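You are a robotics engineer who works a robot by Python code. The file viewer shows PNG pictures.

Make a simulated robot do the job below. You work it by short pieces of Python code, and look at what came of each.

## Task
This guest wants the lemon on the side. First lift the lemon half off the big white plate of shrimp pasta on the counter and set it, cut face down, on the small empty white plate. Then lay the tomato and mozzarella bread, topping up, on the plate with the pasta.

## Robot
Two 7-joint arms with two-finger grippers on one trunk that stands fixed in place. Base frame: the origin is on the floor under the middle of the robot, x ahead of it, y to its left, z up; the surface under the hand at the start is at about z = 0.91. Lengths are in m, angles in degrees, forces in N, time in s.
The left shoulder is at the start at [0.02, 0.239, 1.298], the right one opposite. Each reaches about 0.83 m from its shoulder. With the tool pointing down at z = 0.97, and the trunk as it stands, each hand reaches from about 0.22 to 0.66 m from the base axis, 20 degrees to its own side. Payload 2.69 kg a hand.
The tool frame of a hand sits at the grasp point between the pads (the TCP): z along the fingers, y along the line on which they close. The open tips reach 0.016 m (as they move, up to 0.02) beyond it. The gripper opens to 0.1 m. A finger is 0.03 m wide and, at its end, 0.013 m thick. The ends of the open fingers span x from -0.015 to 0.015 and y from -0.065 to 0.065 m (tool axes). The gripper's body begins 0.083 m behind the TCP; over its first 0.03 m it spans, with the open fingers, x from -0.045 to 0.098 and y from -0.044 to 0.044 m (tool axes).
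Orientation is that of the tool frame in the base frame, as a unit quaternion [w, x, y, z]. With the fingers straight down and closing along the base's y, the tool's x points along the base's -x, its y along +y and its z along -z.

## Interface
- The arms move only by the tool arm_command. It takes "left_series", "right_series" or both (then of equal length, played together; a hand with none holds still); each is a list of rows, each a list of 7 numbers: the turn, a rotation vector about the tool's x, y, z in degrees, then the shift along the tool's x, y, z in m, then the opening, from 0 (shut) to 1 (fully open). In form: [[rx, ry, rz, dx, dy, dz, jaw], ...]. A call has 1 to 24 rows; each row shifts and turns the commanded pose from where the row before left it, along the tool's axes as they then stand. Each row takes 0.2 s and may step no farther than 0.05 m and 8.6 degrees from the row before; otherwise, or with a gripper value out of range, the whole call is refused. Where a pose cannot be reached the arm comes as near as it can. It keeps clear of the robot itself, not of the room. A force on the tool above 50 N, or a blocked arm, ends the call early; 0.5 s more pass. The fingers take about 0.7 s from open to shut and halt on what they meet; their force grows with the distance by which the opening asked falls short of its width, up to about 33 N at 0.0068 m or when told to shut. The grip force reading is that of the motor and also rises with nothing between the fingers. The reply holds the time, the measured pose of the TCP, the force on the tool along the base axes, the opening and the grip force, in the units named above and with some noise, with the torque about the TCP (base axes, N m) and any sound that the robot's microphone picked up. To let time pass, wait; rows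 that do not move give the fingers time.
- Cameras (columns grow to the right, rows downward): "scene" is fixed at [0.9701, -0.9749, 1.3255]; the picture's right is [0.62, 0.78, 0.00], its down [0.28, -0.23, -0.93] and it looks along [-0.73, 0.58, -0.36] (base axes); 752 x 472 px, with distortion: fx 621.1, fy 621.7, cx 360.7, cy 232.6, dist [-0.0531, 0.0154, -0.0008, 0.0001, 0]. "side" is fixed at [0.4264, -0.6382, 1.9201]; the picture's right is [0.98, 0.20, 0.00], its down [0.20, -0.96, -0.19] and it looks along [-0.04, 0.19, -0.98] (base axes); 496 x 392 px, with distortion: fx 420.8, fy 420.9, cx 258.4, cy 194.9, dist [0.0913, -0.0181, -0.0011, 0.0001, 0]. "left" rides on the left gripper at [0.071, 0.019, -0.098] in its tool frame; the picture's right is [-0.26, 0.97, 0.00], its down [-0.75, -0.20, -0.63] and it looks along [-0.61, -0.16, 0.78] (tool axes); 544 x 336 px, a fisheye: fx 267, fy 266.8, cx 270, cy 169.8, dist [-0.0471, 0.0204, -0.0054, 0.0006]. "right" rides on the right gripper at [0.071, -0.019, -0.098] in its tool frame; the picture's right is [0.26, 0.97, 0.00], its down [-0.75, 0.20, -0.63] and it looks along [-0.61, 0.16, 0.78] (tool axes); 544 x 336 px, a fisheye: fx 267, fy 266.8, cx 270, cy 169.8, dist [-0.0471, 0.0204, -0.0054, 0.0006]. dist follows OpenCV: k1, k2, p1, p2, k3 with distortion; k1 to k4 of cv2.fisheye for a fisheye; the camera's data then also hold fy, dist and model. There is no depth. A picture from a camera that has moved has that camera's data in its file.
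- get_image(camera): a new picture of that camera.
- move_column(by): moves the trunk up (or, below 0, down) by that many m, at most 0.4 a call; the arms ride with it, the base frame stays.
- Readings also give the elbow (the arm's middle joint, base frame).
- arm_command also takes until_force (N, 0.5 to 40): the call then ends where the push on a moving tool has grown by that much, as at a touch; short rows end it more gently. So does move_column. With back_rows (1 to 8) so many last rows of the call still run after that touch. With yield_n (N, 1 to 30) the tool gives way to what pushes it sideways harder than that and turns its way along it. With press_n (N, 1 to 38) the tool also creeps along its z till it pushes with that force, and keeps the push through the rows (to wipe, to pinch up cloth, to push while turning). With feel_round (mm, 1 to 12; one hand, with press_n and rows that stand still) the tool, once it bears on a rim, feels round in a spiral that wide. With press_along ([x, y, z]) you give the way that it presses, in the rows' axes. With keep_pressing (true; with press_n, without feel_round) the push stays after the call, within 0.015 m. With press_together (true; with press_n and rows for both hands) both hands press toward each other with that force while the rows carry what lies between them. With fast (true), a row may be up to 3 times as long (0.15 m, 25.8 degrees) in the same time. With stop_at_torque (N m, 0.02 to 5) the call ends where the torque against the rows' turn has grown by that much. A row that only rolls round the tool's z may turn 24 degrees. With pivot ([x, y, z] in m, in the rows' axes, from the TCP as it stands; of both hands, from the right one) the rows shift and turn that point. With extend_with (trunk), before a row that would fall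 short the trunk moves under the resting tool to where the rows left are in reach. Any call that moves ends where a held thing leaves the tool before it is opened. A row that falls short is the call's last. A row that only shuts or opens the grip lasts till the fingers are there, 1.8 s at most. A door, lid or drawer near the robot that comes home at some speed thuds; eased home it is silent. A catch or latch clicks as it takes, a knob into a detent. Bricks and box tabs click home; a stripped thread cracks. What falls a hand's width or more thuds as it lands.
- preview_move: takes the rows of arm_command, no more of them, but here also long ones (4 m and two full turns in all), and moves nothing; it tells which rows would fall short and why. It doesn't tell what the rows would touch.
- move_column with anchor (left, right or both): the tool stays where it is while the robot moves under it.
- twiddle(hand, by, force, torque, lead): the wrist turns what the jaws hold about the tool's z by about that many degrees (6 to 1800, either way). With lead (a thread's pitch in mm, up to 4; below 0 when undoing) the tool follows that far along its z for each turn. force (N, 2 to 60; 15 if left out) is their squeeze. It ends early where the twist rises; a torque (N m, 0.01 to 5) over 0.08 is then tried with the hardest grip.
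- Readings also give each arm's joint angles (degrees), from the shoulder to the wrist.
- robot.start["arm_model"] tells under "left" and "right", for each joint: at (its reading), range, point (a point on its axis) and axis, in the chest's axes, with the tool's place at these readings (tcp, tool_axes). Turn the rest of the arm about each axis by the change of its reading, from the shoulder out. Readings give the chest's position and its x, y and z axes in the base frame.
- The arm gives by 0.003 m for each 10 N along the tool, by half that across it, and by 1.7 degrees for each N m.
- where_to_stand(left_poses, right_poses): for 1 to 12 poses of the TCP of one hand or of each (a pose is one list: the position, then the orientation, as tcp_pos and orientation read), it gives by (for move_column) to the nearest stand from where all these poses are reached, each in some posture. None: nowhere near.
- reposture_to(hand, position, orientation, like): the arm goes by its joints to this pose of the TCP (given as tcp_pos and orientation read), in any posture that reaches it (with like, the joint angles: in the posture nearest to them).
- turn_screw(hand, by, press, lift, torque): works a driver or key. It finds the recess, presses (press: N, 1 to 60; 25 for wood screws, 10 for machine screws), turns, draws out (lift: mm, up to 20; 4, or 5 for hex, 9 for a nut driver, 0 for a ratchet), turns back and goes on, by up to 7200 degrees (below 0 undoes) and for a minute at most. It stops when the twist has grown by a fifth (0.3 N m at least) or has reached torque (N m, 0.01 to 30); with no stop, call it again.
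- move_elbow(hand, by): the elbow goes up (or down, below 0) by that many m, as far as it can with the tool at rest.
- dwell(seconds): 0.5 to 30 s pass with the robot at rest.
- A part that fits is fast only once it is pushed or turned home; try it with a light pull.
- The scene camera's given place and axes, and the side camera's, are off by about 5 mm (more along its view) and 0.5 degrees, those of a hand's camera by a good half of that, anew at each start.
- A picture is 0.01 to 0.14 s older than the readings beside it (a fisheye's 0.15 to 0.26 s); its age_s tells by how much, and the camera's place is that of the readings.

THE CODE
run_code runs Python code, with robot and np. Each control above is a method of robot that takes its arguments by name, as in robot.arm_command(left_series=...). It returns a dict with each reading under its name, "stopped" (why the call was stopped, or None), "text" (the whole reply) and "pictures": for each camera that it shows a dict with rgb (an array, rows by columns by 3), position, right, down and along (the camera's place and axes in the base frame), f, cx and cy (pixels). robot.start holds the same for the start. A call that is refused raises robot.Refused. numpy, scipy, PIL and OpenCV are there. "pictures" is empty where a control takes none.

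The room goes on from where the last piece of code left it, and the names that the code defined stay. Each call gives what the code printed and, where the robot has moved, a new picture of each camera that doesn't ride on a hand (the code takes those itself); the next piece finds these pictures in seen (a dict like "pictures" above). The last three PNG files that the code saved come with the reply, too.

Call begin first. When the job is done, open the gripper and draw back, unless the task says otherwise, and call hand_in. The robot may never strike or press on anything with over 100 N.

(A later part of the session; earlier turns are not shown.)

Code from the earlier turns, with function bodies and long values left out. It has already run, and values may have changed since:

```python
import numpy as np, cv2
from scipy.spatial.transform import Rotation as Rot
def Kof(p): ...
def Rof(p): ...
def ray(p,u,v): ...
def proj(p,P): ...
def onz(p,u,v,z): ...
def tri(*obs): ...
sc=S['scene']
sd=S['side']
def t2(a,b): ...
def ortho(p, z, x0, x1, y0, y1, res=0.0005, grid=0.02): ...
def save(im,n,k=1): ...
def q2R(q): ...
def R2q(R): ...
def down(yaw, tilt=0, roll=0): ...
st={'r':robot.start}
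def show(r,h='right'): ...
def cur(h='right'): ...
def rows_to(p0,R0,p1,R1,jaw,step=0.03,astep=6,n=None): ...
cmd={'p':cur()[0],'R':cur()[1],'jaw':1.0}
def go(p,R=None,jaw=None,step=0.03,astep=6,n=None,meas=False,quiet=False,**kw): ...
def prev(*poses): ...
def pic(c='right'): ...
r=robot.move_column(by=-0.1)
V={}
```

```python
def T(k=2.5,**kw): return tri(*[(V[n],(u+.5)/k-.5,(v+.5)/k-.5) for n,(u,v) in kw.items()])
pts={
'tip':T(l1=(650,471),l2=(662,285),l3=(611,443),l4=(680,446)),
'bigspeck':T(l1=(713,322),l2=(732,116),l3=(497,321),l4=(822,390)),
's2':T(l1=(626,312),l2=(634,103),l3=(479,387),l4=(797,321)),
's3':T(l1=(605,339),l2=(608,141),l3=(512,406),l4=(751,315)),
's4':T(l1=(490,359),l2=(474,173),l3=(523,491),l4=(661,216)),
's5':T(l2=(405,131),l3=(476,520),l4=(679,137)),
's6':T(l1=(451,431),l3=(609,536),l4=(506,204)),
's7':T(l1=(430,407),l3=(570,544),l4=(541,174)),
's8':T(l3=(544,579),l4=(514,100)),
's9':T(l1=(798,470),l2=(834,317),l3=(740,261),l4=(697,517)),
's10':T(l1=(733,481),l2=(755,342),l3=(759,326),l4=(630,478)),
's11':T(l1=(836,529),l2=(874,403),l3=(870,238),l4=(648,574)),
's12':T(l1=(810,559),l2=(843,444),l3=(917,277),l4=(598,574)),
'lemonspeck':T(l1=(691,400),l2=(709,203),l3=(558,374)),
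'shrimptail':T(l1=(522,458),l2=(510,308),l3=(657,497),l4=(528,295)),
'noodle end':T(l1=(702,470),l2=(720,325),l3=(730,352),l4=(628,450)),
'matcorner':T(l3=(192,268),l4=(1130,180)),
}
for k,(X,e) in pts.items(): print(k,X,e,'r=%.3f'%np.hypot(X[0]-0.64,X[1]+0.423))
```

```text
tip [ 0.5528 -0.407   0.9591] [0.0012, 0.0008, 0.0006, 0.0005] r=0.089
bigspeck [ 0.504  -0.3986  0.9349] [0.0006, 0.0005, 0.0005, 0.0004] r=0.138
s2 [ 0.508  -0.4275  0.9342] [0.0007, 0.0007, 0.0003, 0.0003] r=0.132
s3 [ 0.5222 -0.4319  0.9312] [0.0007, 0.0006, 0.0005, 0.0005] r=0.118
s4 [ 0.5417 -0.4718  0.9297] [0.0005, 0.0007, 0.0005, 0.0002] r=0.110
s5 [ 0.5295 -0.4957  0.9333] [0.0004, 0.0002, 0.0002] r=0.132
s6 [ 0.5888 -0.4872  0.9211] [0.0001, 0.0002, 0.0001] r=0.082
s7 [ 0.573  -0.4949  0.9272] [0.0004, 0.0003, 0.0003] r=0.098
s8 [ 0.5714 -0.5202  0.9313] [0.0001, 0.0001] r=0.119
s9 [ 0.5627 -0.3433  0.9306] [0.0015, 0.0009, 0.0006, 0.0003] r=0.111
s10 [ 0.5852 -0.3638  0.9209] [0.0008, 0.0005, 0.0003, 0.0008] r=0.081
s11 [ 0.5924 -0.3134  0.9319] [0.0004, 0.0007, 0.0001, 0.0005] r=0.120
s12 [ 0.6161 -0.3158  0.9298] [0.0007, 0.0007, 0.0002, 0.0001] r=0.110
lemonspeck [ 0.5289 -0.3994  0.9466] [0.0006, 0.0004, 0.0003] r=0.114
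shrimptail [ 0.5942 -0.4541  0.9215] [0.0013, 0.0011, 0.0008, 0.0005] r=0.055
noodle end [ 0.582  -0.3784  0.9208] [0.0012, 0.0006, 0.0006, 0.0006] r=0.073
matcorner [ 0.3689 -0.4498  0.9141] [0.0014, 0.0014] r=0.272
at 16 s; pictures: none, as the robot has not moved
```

```python
from scipy.optimize import least_squares
def lemon_mask(p,P,k=4):
    im=cv2.resize(p['rgb'],None,fx=k,fy=k,interpolation=cv2.INTER_CUBIC)
    hsv=cv2.cvtColor(im,cv2.COLOR_RGB2HSV)
    m=((hsv[...,1]>110)&(hsv[...,0]>15)&(hsv[...,0]<50)).astype(np.uint8)
    m=cv2.morphologyEx(m,cv2.MORPH_OPEN,np.ones((9,9),np.uint8))
    n,lab=cv2.connectedComponents(m)
    u,v=(proj(p,P)[0]+.5)*k
    w=lab[int(v)-20:int(v)+20,int(u)-20:int(u)+20];l=np.bincount(w[w>0]).argmax()
    c=max(cv2.findContours((lab==l).astype(np.uint8),cv2.RETR_EXTERNAL,cv2.CHAIN_APPROX_NONE)[0],key=len)
    return (cv2.convexHull(c)[:,0,:]+.5)/k-.5
V['sc']=sc;V['sd']=sd
H={n:lemon_mask(V[n],[0.548,-0.406,0.94]) for n in['l2','l3','l4']}
def dome(x):
    c=x[:3];R=Rot.from_rotvec([x[3],x[4],0]);a,b,h,e=x[5:9]
    th=np.linspace(0,2*np.pi,48,endpoint=False);ph=np.linspace(0,np.pi/2,14)
    TH,PH=np.meshgrid(th,ph);rr=np.clip(np.cos(PH),0,1)**e;zz=np.sin(PH)
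    return c+R.apply(np.stack([a*rr*np.cos(TH),b*rr*np.sin(TH),h*zz],-1).reshape(-1,3))
D=np.stack([np.cos(np.linspace(0,2*np.pi,36,endpoint=False)),np.sin(np.linspace(0,2*np.pi,36,endpoint=False))])
def res(x):
    P=dome(x);o=[]
    for n in H:o+=list((proj(V[n],P)@D).max(0)-(H[n]@D).max(0))
    tip=x[:3]+Rot.from_rotvec([x[3],x[4],0]).apply([0,0,x[7]])
    return np.r_[o,(tip-pts['tip'][0])*1000]
f=least_squares(res,[0.545,-0.406,0.926,0,0.26,0.025,0.025,0.035,1.0],x_scale=[.001]*3+[.02,.02]+[.001]*3+[.1],loss='soft_l1')
print(f.x,np.degrees(f.x[3:5]),np.abs(f.fun).mean());LX=f.x
tiles=[]
for n in['l1','l2','l3','l4','sc']:
    p=V[n];u,v=proj(p,[0.548,-0.406,0.94])[0].astype(int)
    im=cv2.resize(p['rgb'][v-45:v+45,u-45:u+45],None,fx=5,fy=5,interpolation=cv2.INTER_CUBIC)
    for q in proj(p,dome(LX)[:48]): cv2.circle(im,(int((q[0]-u+45.5)*5),int((q[1]-v+45.5)*5)),1,(255,0,0),-1)
    hh=cv2.convexHull(((proj(p,dome(LX))-[u-45.5,v-45.5])*5).astype(np.int32));cv2.polylines(im,[hh],True,(0,0,255),1)
    tiles.append(im)
tiles.append(tiles[0]*0)
save(np.vstack([np.hstack(tiles[:3]),np.hstack(tiles[3:])]),'a.png')
```

```text
[ 0.5466 -0.4054  0.9285  0.0682  0.2384  0.0243  0.0249  0.0312  1.7881] [ 3.9086 13.6575] 0.6065168057456553
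at 16 s; pictures: a.png
```

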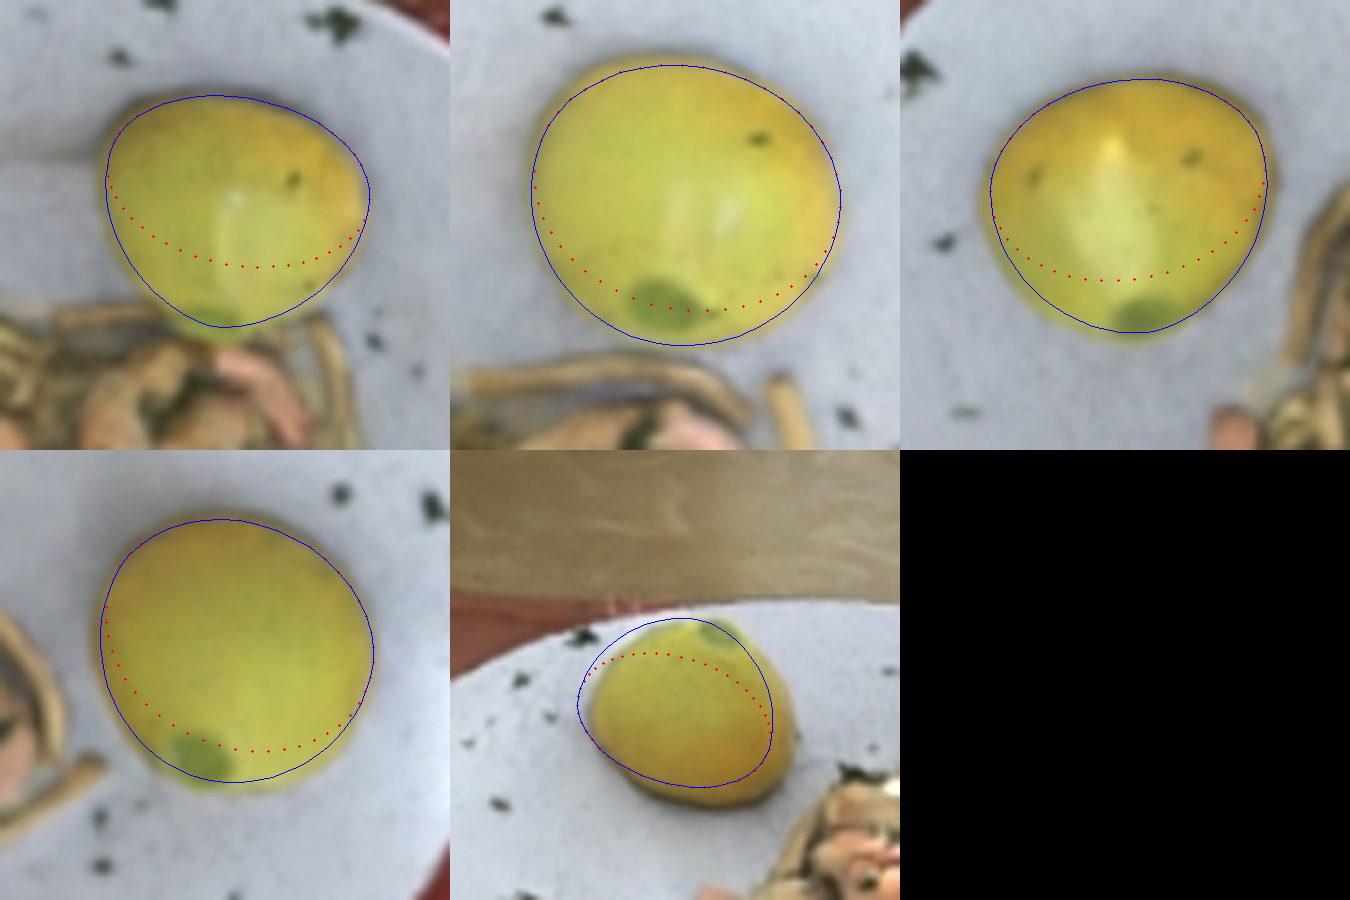

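```python
go([0.45,-0.47,1.07],down(0),quiet=True)
go([0.25,-0.51,1.06],down(-45));robot.dwell(seconds=0.5);V['p1']=pic()
go([0.13,-0.675,1.03],down(-45));robot.dwell(seconds=0.5);V['b1']=pic()
go([0.18,-0.725,1.03],down(-45));robot.dwell(seconds=0.5);V['b2']=pic()
save(V['p1']['rgb'],'a.png',2.5);save(V['b1']['rgb'],'b.png',2.5);save(V['b2']['rgb'],'c.png',2.5)
```

```text
stop: None | t 21.0 | pos [0.2495, -0.5088, 1.0589] q [0.003, 0.384, 0.923, 0.001] F [-0.1, 0.4, 0.1] T [-0.01, 0.02, 0.0] open 0.1 grip 0.1 J [164.0, 13.3, -52.7, 123.5, 10.2, -35.9, -16.7] elb [0.123, -0.3384, 1.4908]
   > right joints allow a turn about the tool's z of: [240.0, -170.0]
   err [-0.0005  0.0012 -0.0011] [-0.0257 -0.3616 -0.178 ]
stop: None | t 23.5 | pos [0.1273, -0.6729, 1.0292] q [0.001, 0.384, 0.923, 0.0] F [-0.7, -0.1, -0.1] T [-0.01, -0.01, 0.01] open 0.1 grip 0.1 J [160.4, 34.8, -78.0, 99.7, 19.6, -44.2, -49.1] elb [0.1102, -0.447, 1.4288]
   > right joints allow a turn about the tool's z of: [250.0, -140.0]
   err [-0.0027  0.0021 -0.0008] [-0.0439 -0.1059 -0.178 ]
stop: None | t 25.2 | pos [0.1774, -0.725, 1.0287] q [-0.001, 0.384, 0.923, 0.0] F [0.2, 1.1, -0.6] T [-0.02, -0.01, -0.01] open 0.1 grip 0.0 J [152.4, 41.0, -71.1, 82.0, 19.4, -53.1, -42.2] elb [0.1345, -0.474, 1.3954]
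   > right joints allow a turn about the tool's z of: [240.0, -150.0]
   err [-0.0026  0.     -0.0013] [ 0.0439  0.1059 -0.178 ]
at 26 s; pictures: scene, side, a.png, b.png, c.png
```

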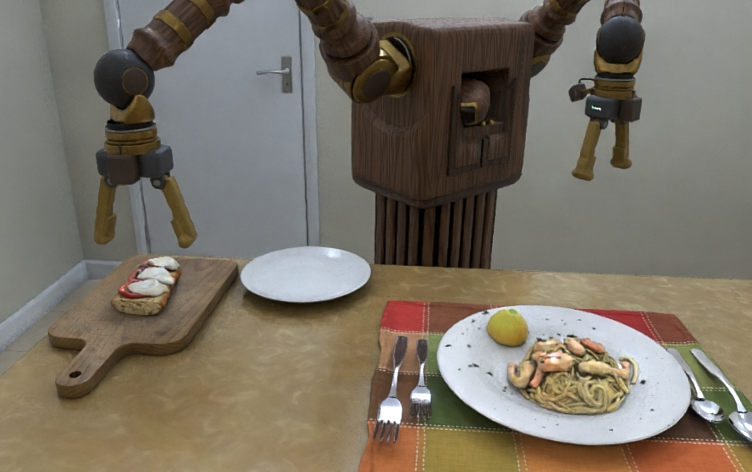

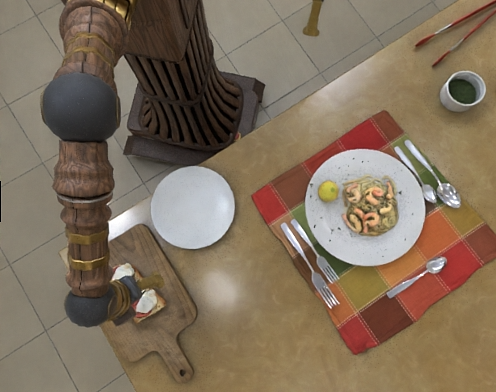

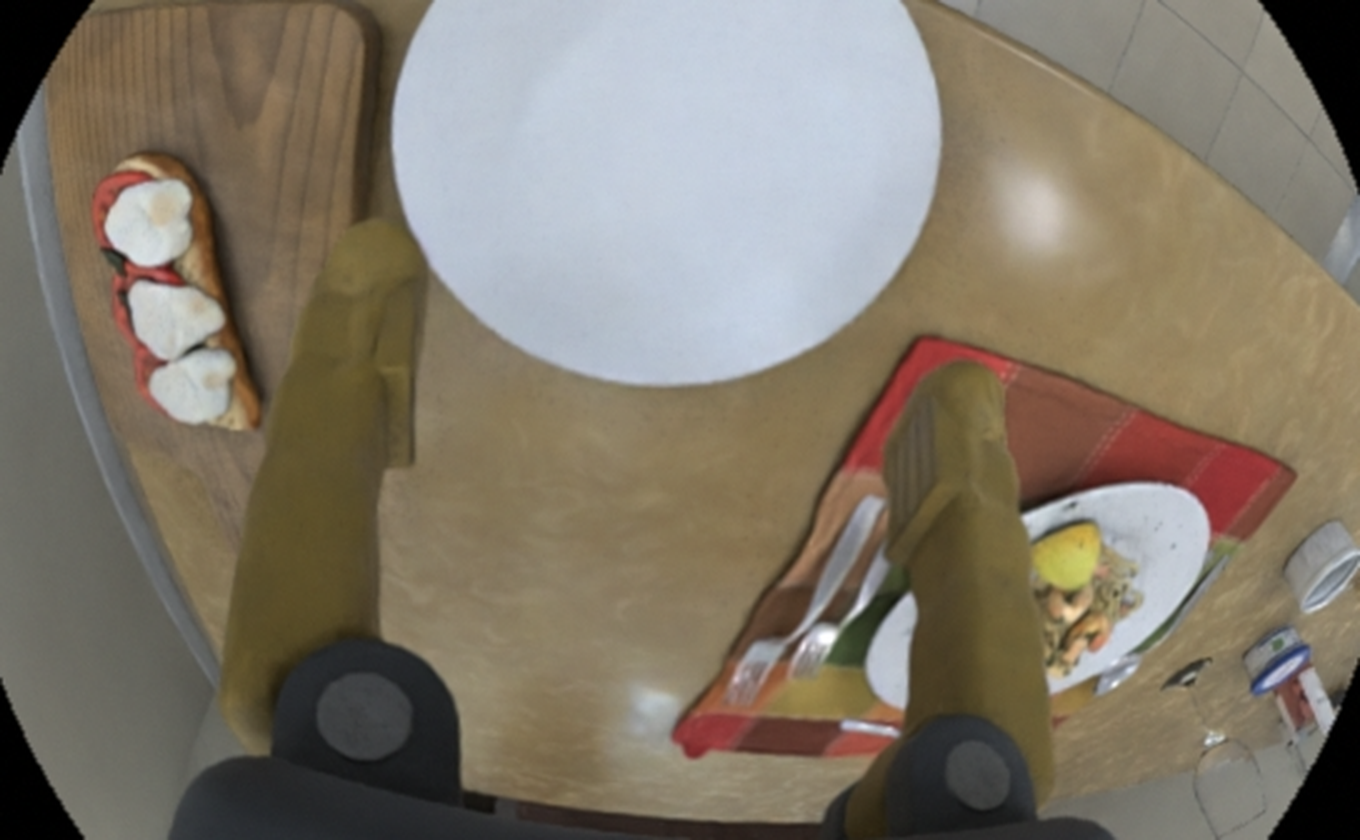

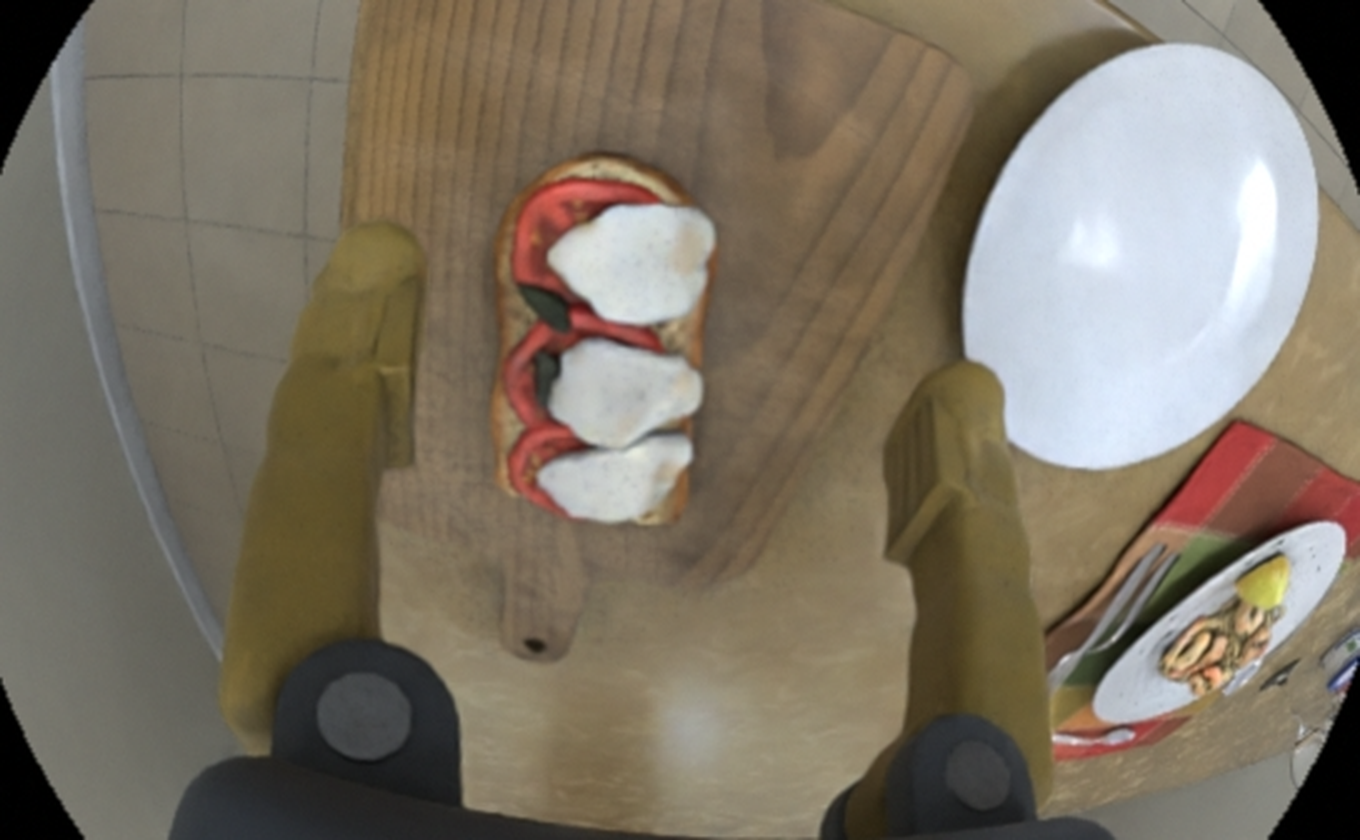

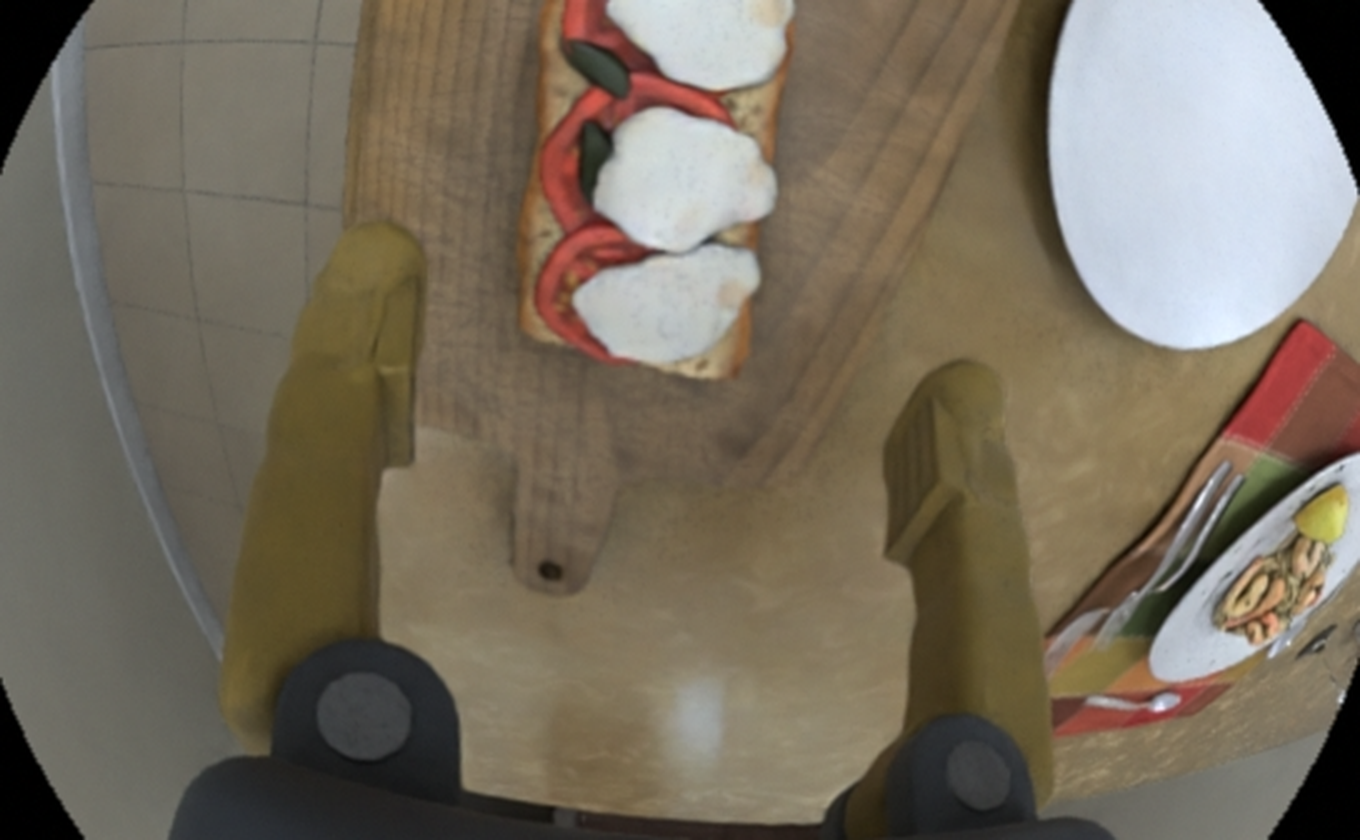

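```python
def fitcirc(obs,x0,k=2.5):
    def res(x):
        o=[]
        for n,ps in obs.items():
            for u,v in ps:
                P=onz(V[n],(u+.5)/k-.5,(v+.5)/k-.5,x[2]);o.append(np.hypot(*(P[:2]-x[:2]))-x[3])
        return np.array(o)*1000
    f=least_squares(res,x0);return f.x,np.abs(f.fun).mean()
print(fitcirc({'p1':[(392,130),(432,2),(430,270),(520,348),(665,385),(800,352),(900,265),(941,135),(905,2)],
 'b1':[(963,300),(1000,175),(1080,83),(1180,44),(1280,88),(1318,210),(1280,350),(1200,430),(1100,468)],
 'b2':[(1048,130),(1072,2),(1090,280),(1185,350),(1290,300)]},[0.24,-0.5,0.925,0.1]))
print(fitcirc({'l3':[(438,430),(530,252),(790,163),(1000,222),(1096,410),(760,680),(560,640)],
 'l4':[(152,285),(250,80),(440,13),(660,75),(839,365),(770,540),(540,628)],
 'l2':[(247,310),(340,135),(565,57),(800,133),(932,350),(620,634)]},[0.64,-0.42,0.935,0.14]))
cmdsave=dict(cmd)
for t in(0,-5,-10,-14):
    print(t);prev(([0.3,-0.55,1.06],down(-30)),([0.547,-0.406,1.0],down(0,t)),([0.547,-0.406,0.945],down(0,t)))
```

```text
(array([ 0.2391, -0.5066,  0.9308,  0.1001]), np.float64(0.9393246320310112))
(array([ 0.6352, -0.4234,  0.935 ,  0.1403]), np.float64(0.9662405589577967))
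0
7 every row is in reach
-5
7 every row is in reach
-10
7 every row is in reach
-14
7 every row is in reach
at 26 s; pictures: scene, side
```

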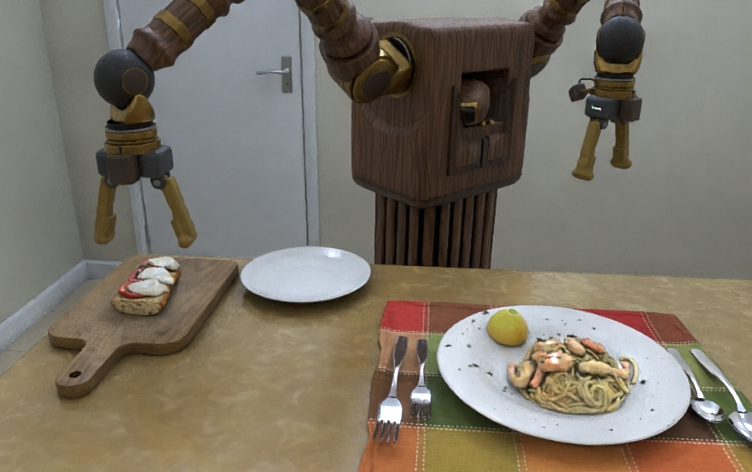

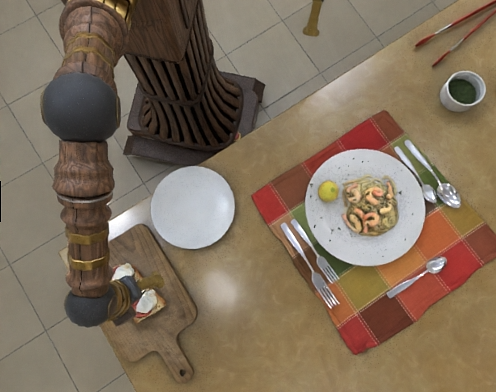

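```python
def fix(p,R=None,**kw):
    # re-base the commanded pose on the measured one and go to p
    return go(p,R,meas=True,**kw)
RL=down(-12,-14);ax=-RL.apply([0,0,1]);print(ax)
LB=np.array([0.5466,-0.4054,0.927])
go([0.3,-0.55,1.07],down(-30),quiet=True)
go(LB+ax*0.11,RL,jaw=0.72,quiet=True)
fix(LB+ax*0.065,RL)
robot.dwell(seconds=0.5);V['g1']=pic()
def mark(p,Ps,k=2.5,col=(255,0,0)):
    im=cv2.resize(p['rgb'],None,fx=k,fy=k,interpolation=cv2.INTER_CUBIC)
    for q in proj(p,Ps): cv2.circle(im,(int((q[0]+.5)*k),int((q[1]+.5)*k)),2,col,-1)
    return im
save(mark(V['g1'],np.vstack([dome(LX)[:48],pts['tip'][0]])),'a.png')
```

```text
[ 0.2366 -0.0503  0.9703]
stop: None | t 31.9 | pos [0.5631, -0.4081, 0.9902] q [-0.113, 0.103, 0.988, 0.01] F [0.6, 0.8, -1.4] T [0.03, -0.04, -0.01] open 0.0718 grip 0.1 J [110.2, 7.5, -28.7, 45.4, 22.8, -80.6, -14.8] elb [0.3286, -0.2962, 1.2839]
   > right joints allow a turn about the tool's z of: [190.0, -170.0]
   err [0.0011 0.0006 0.0001] [-0.3983 -0.9088  0.1214]
at 32 s; pictures: scene, side, a.png
```

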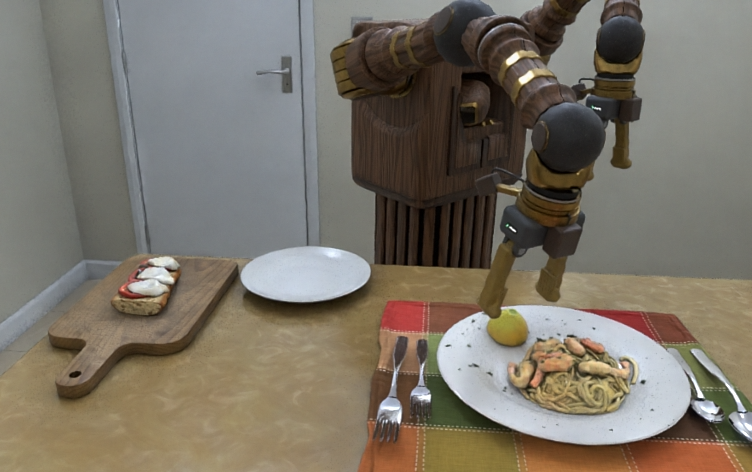

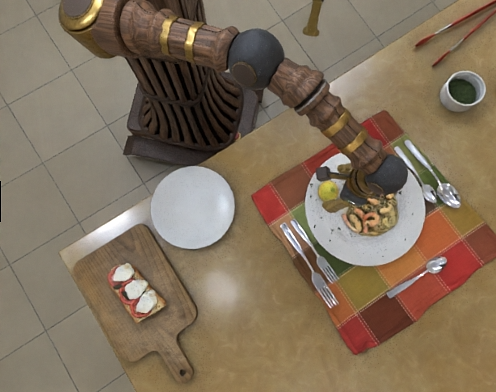

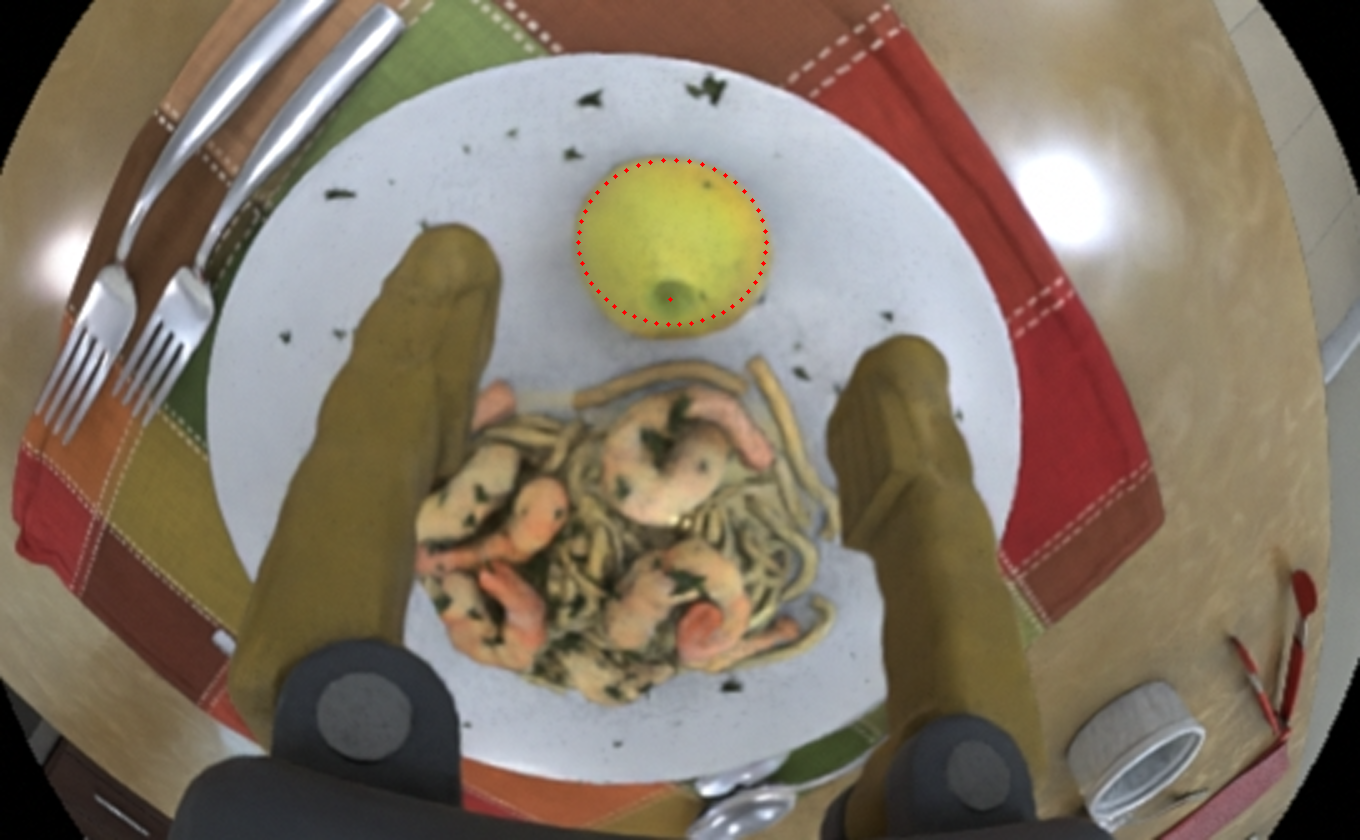

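```python
LB=np.array([0.5475,-0.4056,0.9265])
go(LB+ax*0.035,RL,step=0.01)
r=go(LB+ax*0.014,RL,step=0.003,until_force=3)
print('along axis',(cur()[0]-LB)@ax, 'lateral',RL.inv().apply(cur()[0]-LB))
V['g2']=pic()
p,R=cur()
save(mark(V['g2'],[p+R.apply(d) for d in([0,0.036,0.018],[0,-0.036,0.018],[0,0,0.018],[0,0,0])]),'a.png')
```

```text
stop: None | t 33.7 | pos [0.5586, -0.4084, 0.9576] q [-0.114, 0.102, 0.988, 0.008] F [0.3, 0.6, 0.2] T [0.03, -0.02, 0.02] open 0.0718 grip 0.1 J [108.0, 7.6, -27.8, 47.2, 23.1, -76.6, -15.2] elb [0.3316, -0.2939, 1.269]
   > right joints allow a turn about the tool's z of: [190.0, -170.0]
   err [ 0.0028 -0.001  -0.0029] [-0.5988 -0.7734  0.2638]
stop: stopped in row 7 (right hand): the force on the tool changed by as much as was asked; the commanded pose now lies on the row's line, as far along as the tool got | t 35.6 | pos [0.5561, -0.4079, 0.9467] q [-0.113, 0.101, 0.988, 0.009] F [0.1, 0.3, 0.2] T [0.06, 0.0, -0.05] open 0.0718 grip 0.5 J [106.1, 6.4, -30.4, 48.1, 26.8, -75.1, -16.9] elb [0.3339, -0.2911, 1.2646]
   > right joints allow a turn about the tool's z of: [190.0, -170.0]
   > stopped in row 7 (right hand): the force on the tool changed by as much as was asked; the commanded pose now lies on the row's line, as far along as the tool got
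   err [ 0.0053 -0.0016  0.0066] [-0.4837 -0.9     0.3617]
along axis 0.021750723735616838 lateral [-0.0037 -0.0005 -0.0218]
at 36 s; pictures: scene, side, a.png
```

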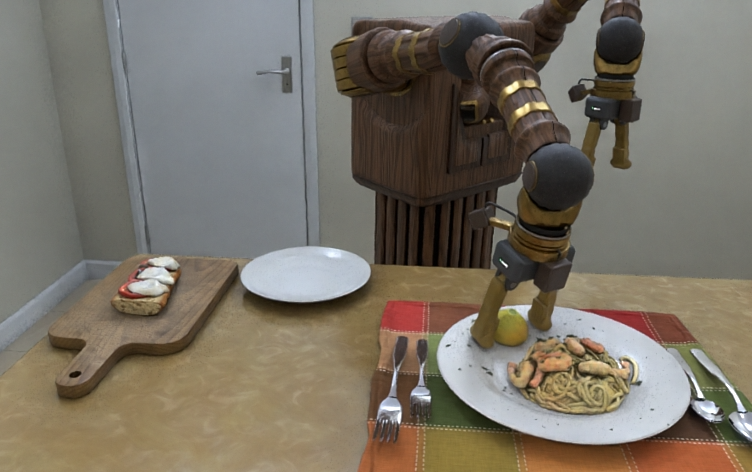

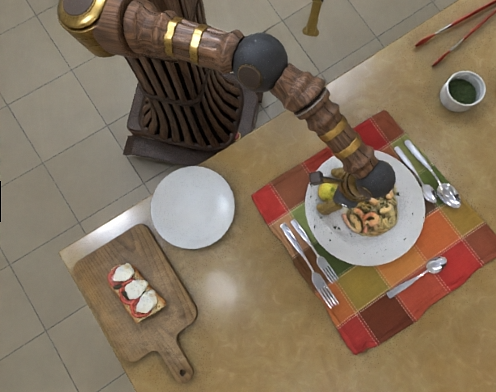

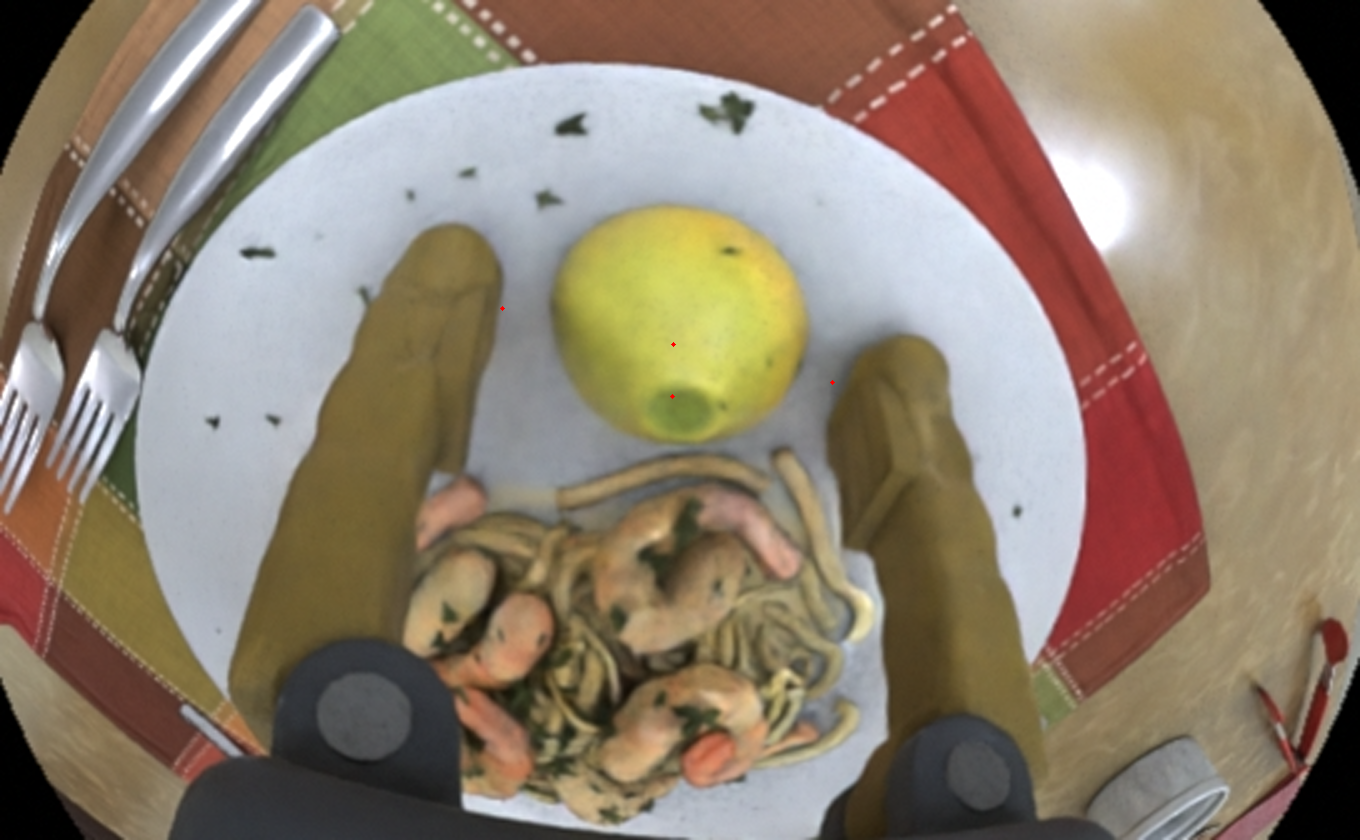

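```python
def rel(d=(0,0,0),jaw=None,n=1,rv=(0,0,0),**kw):
    return go(cmd['p']+cmd['R'].apply(d),cmd['R']*Rot.from_rotvec(np.radians(rv)),jaw=jaw,n=n,**kw)
rel((0.003,0.0005,-0.0015),n=2,quiet=True)
print(RL.inv().apply(cur()[0]-LB))
for j in(0.58,0.52,0.48,0.445):
    r=rel(jaw=j,n=2,quiet=True);print(j,r['right_opening'],r['right_grip_force'],r['right_force'],RL.inv().apply(cur()[0]-LB))
    if r['right_grip_force']>9:break
V['g3']=pic();save(V['g3']['rgb'],'a.png',2.5)
```

```text
[-0.0009  0.0012 -0.0221]
0.58 0.0579 0.1 [0.7, 0.0, 0.1] [ 0.0001 -0.0001 -0.0227]
0.52 0.052 0.0 [-0.2, -0.3, -0.2] [ 0.0001 -0.0001 -0.0225]
0.48 0.0496 3.4 [0.2, 0.4, -0.1] [-0.0004 -0.0003 -0.0225]
0.445 0.0463 11.9 [0.6, 0.1, 1.0] [ 0.001   0.0012 -0.0219]
at 40 s; pictures: scene, side, a.png
```

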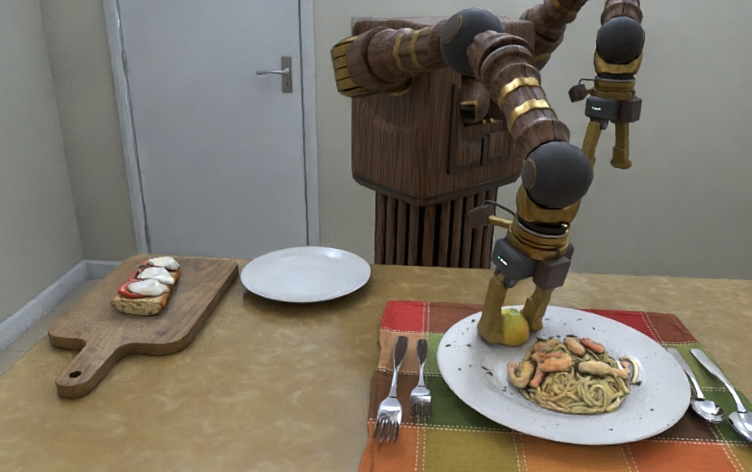

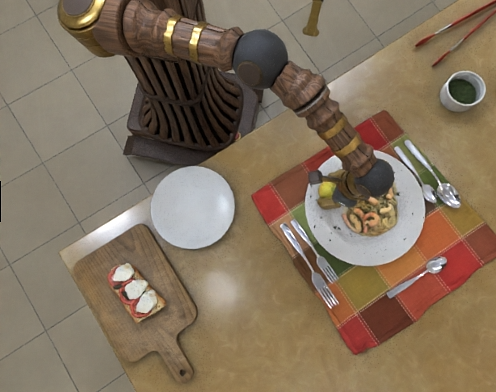

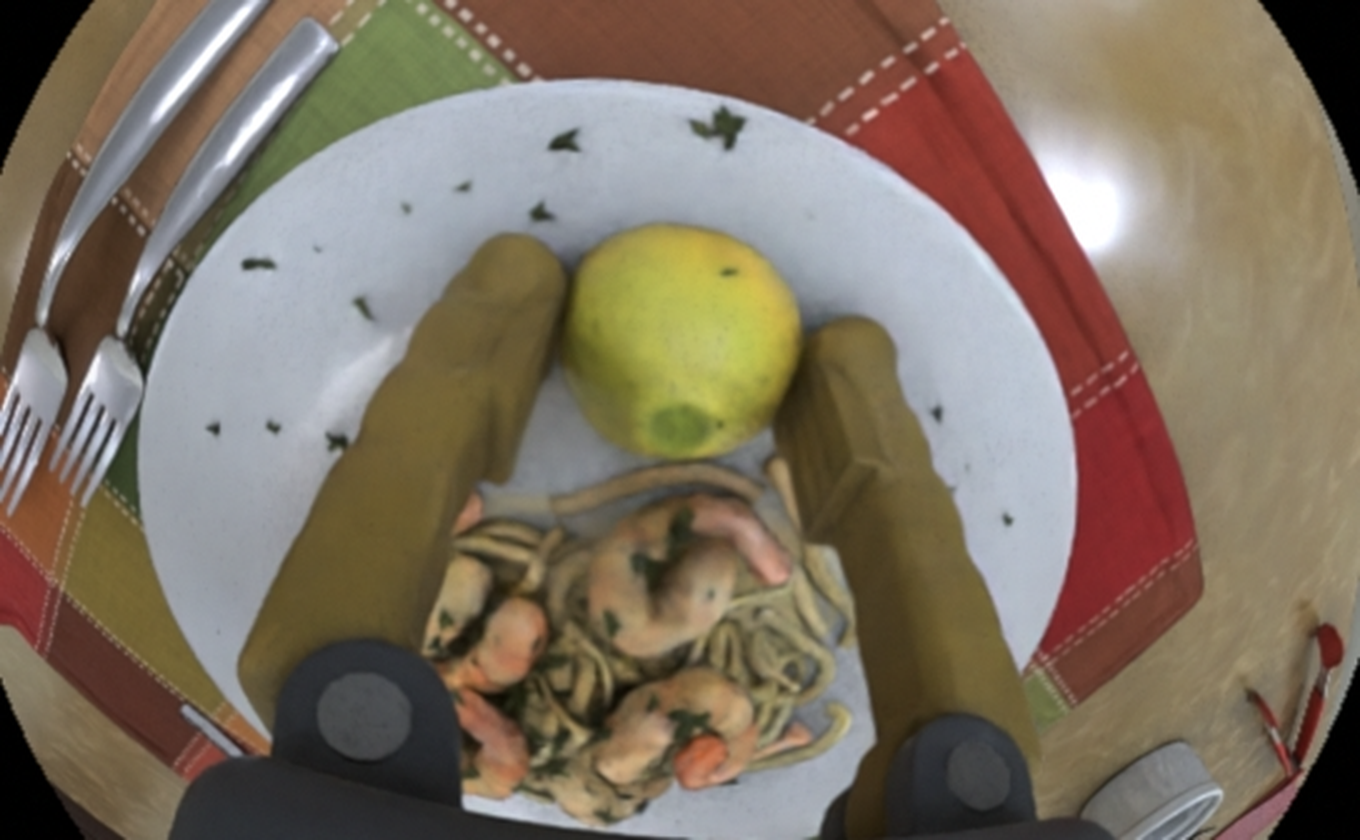

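```python
Rg=cur()[1]
r=rel((0,0,-0.015),n=6)
r=robot.dwell(seconds=1.5);st['r']=r;show(r)
V['g4']=pic();save(V['g4']['rgb'],'a.png',2.5)
c=pic('scene');save(c['rgb'][250:400,430:630],'b.png',5)
```

```text
stop: None | t 42.3 | pos [0.5547, -0.4054, 0.9601] q [-0.114, 0.1, 0.988, 0.009] F [-0.7, -0.5, 0.6] T [-0.02, 0.0, 0.0] open 0.0463 grip 11.7 J [108.3, 5.9, -30.5, 49.7, 26.2, -75.7, -17.1] elb [0.3322, -0.2898, 1.2769]
   > right joints allow a turn about the tool's z of: [190.0, -170.0]
   err [-0.0023  0.0021 -0.0033] [0.0245 0.1123 0.1143]
stop: None | t 43.8 | pos [0.5547, -0.4054, 0.9601] q [-0.114, 0.1, 0.988, 0.009] F [0.2, -0.5, -0.9] T [0.01, -0.02, 0.02] open 0.0463 grip 11.3 J [108.3, 5.9, -30.5, 49.7, 26.2, -75.7, -17.1] elb [0.3322, -0.2898, 1.2769]
at 44 s; pictures: scene, side, a.png, b.png
```

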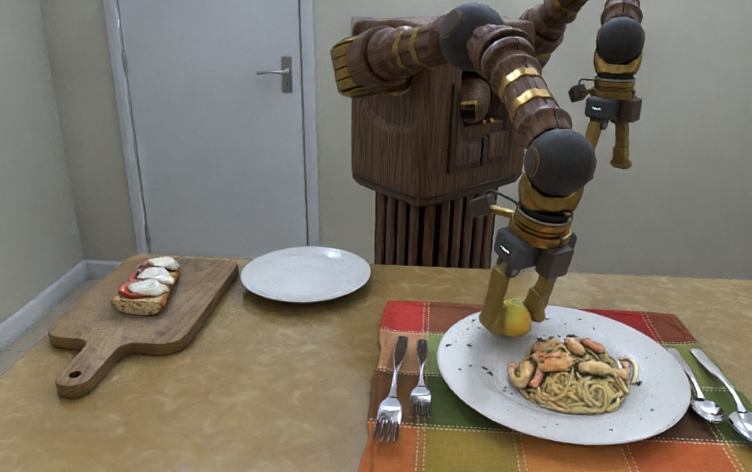

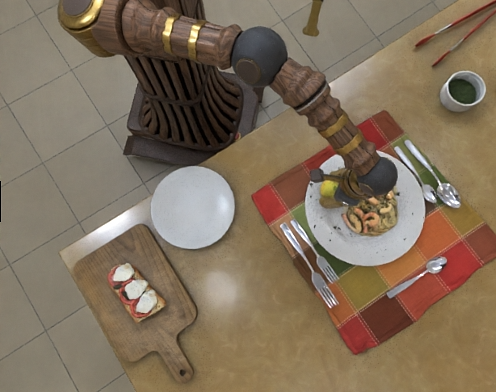

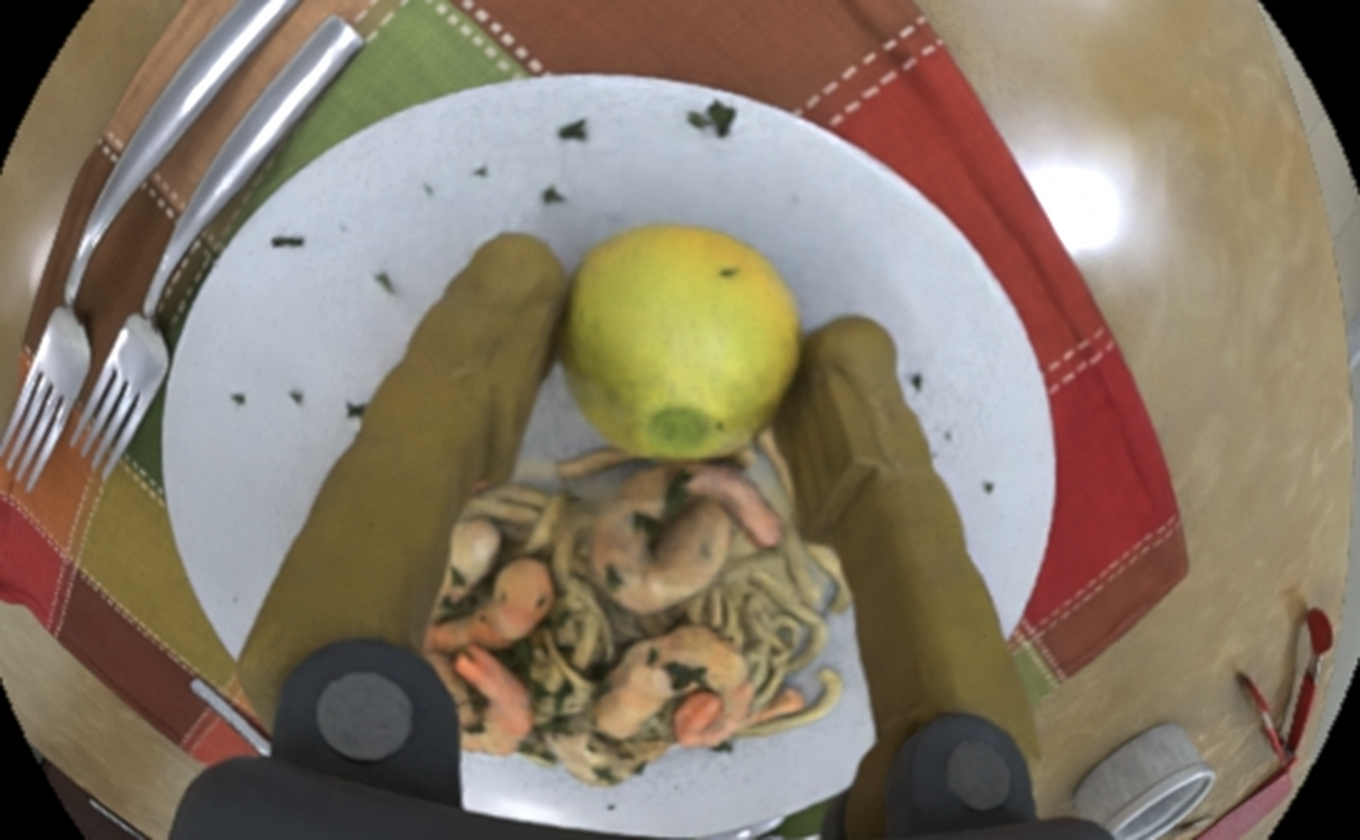

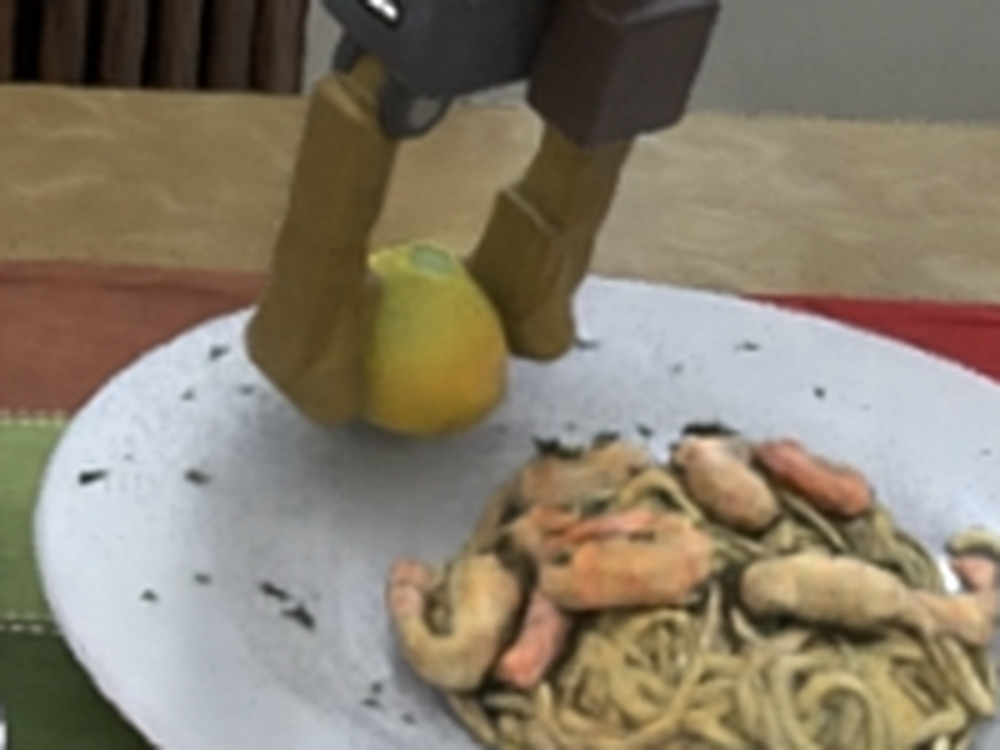

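```python
r=go([0.555,-0.406,0.99],step=0.006,quiet=True)
RP=down(-30,2)
r=go([0.239,-0.506,0.985],RP,step=0.014)
robot.dwell(seconds=0.5)
V['g5']=pic();save(V['g5']['rgb'],'a.png',2.5)
c=pic('scene');save(c['rgb'][170:320,210:410],'b.png',5)
```

```text
stop: None | t 51.3 | pos [0.2392, -0.5044, 0.9824] q [0.02, 0.259, 0.966, -0.003] F [0.0, -0.3, -0.3] T [-0.01, -0.02, 0.0] open 0.0463 grip 11.6 J [155.1, 21.4, -50.9, 128.0, 26.7, -19.8, -48.7] elb [0.1588, -0.3767, 1.4571]
   > right joints allow a turn about the tool's z of: [260.0, -180.0]
   err [ 0.0002  0.0016 -0.0026] [ 0.0752 -0.3923 -0.0133]
at 52 s; pictures: scene, side, a.png, b.png
```

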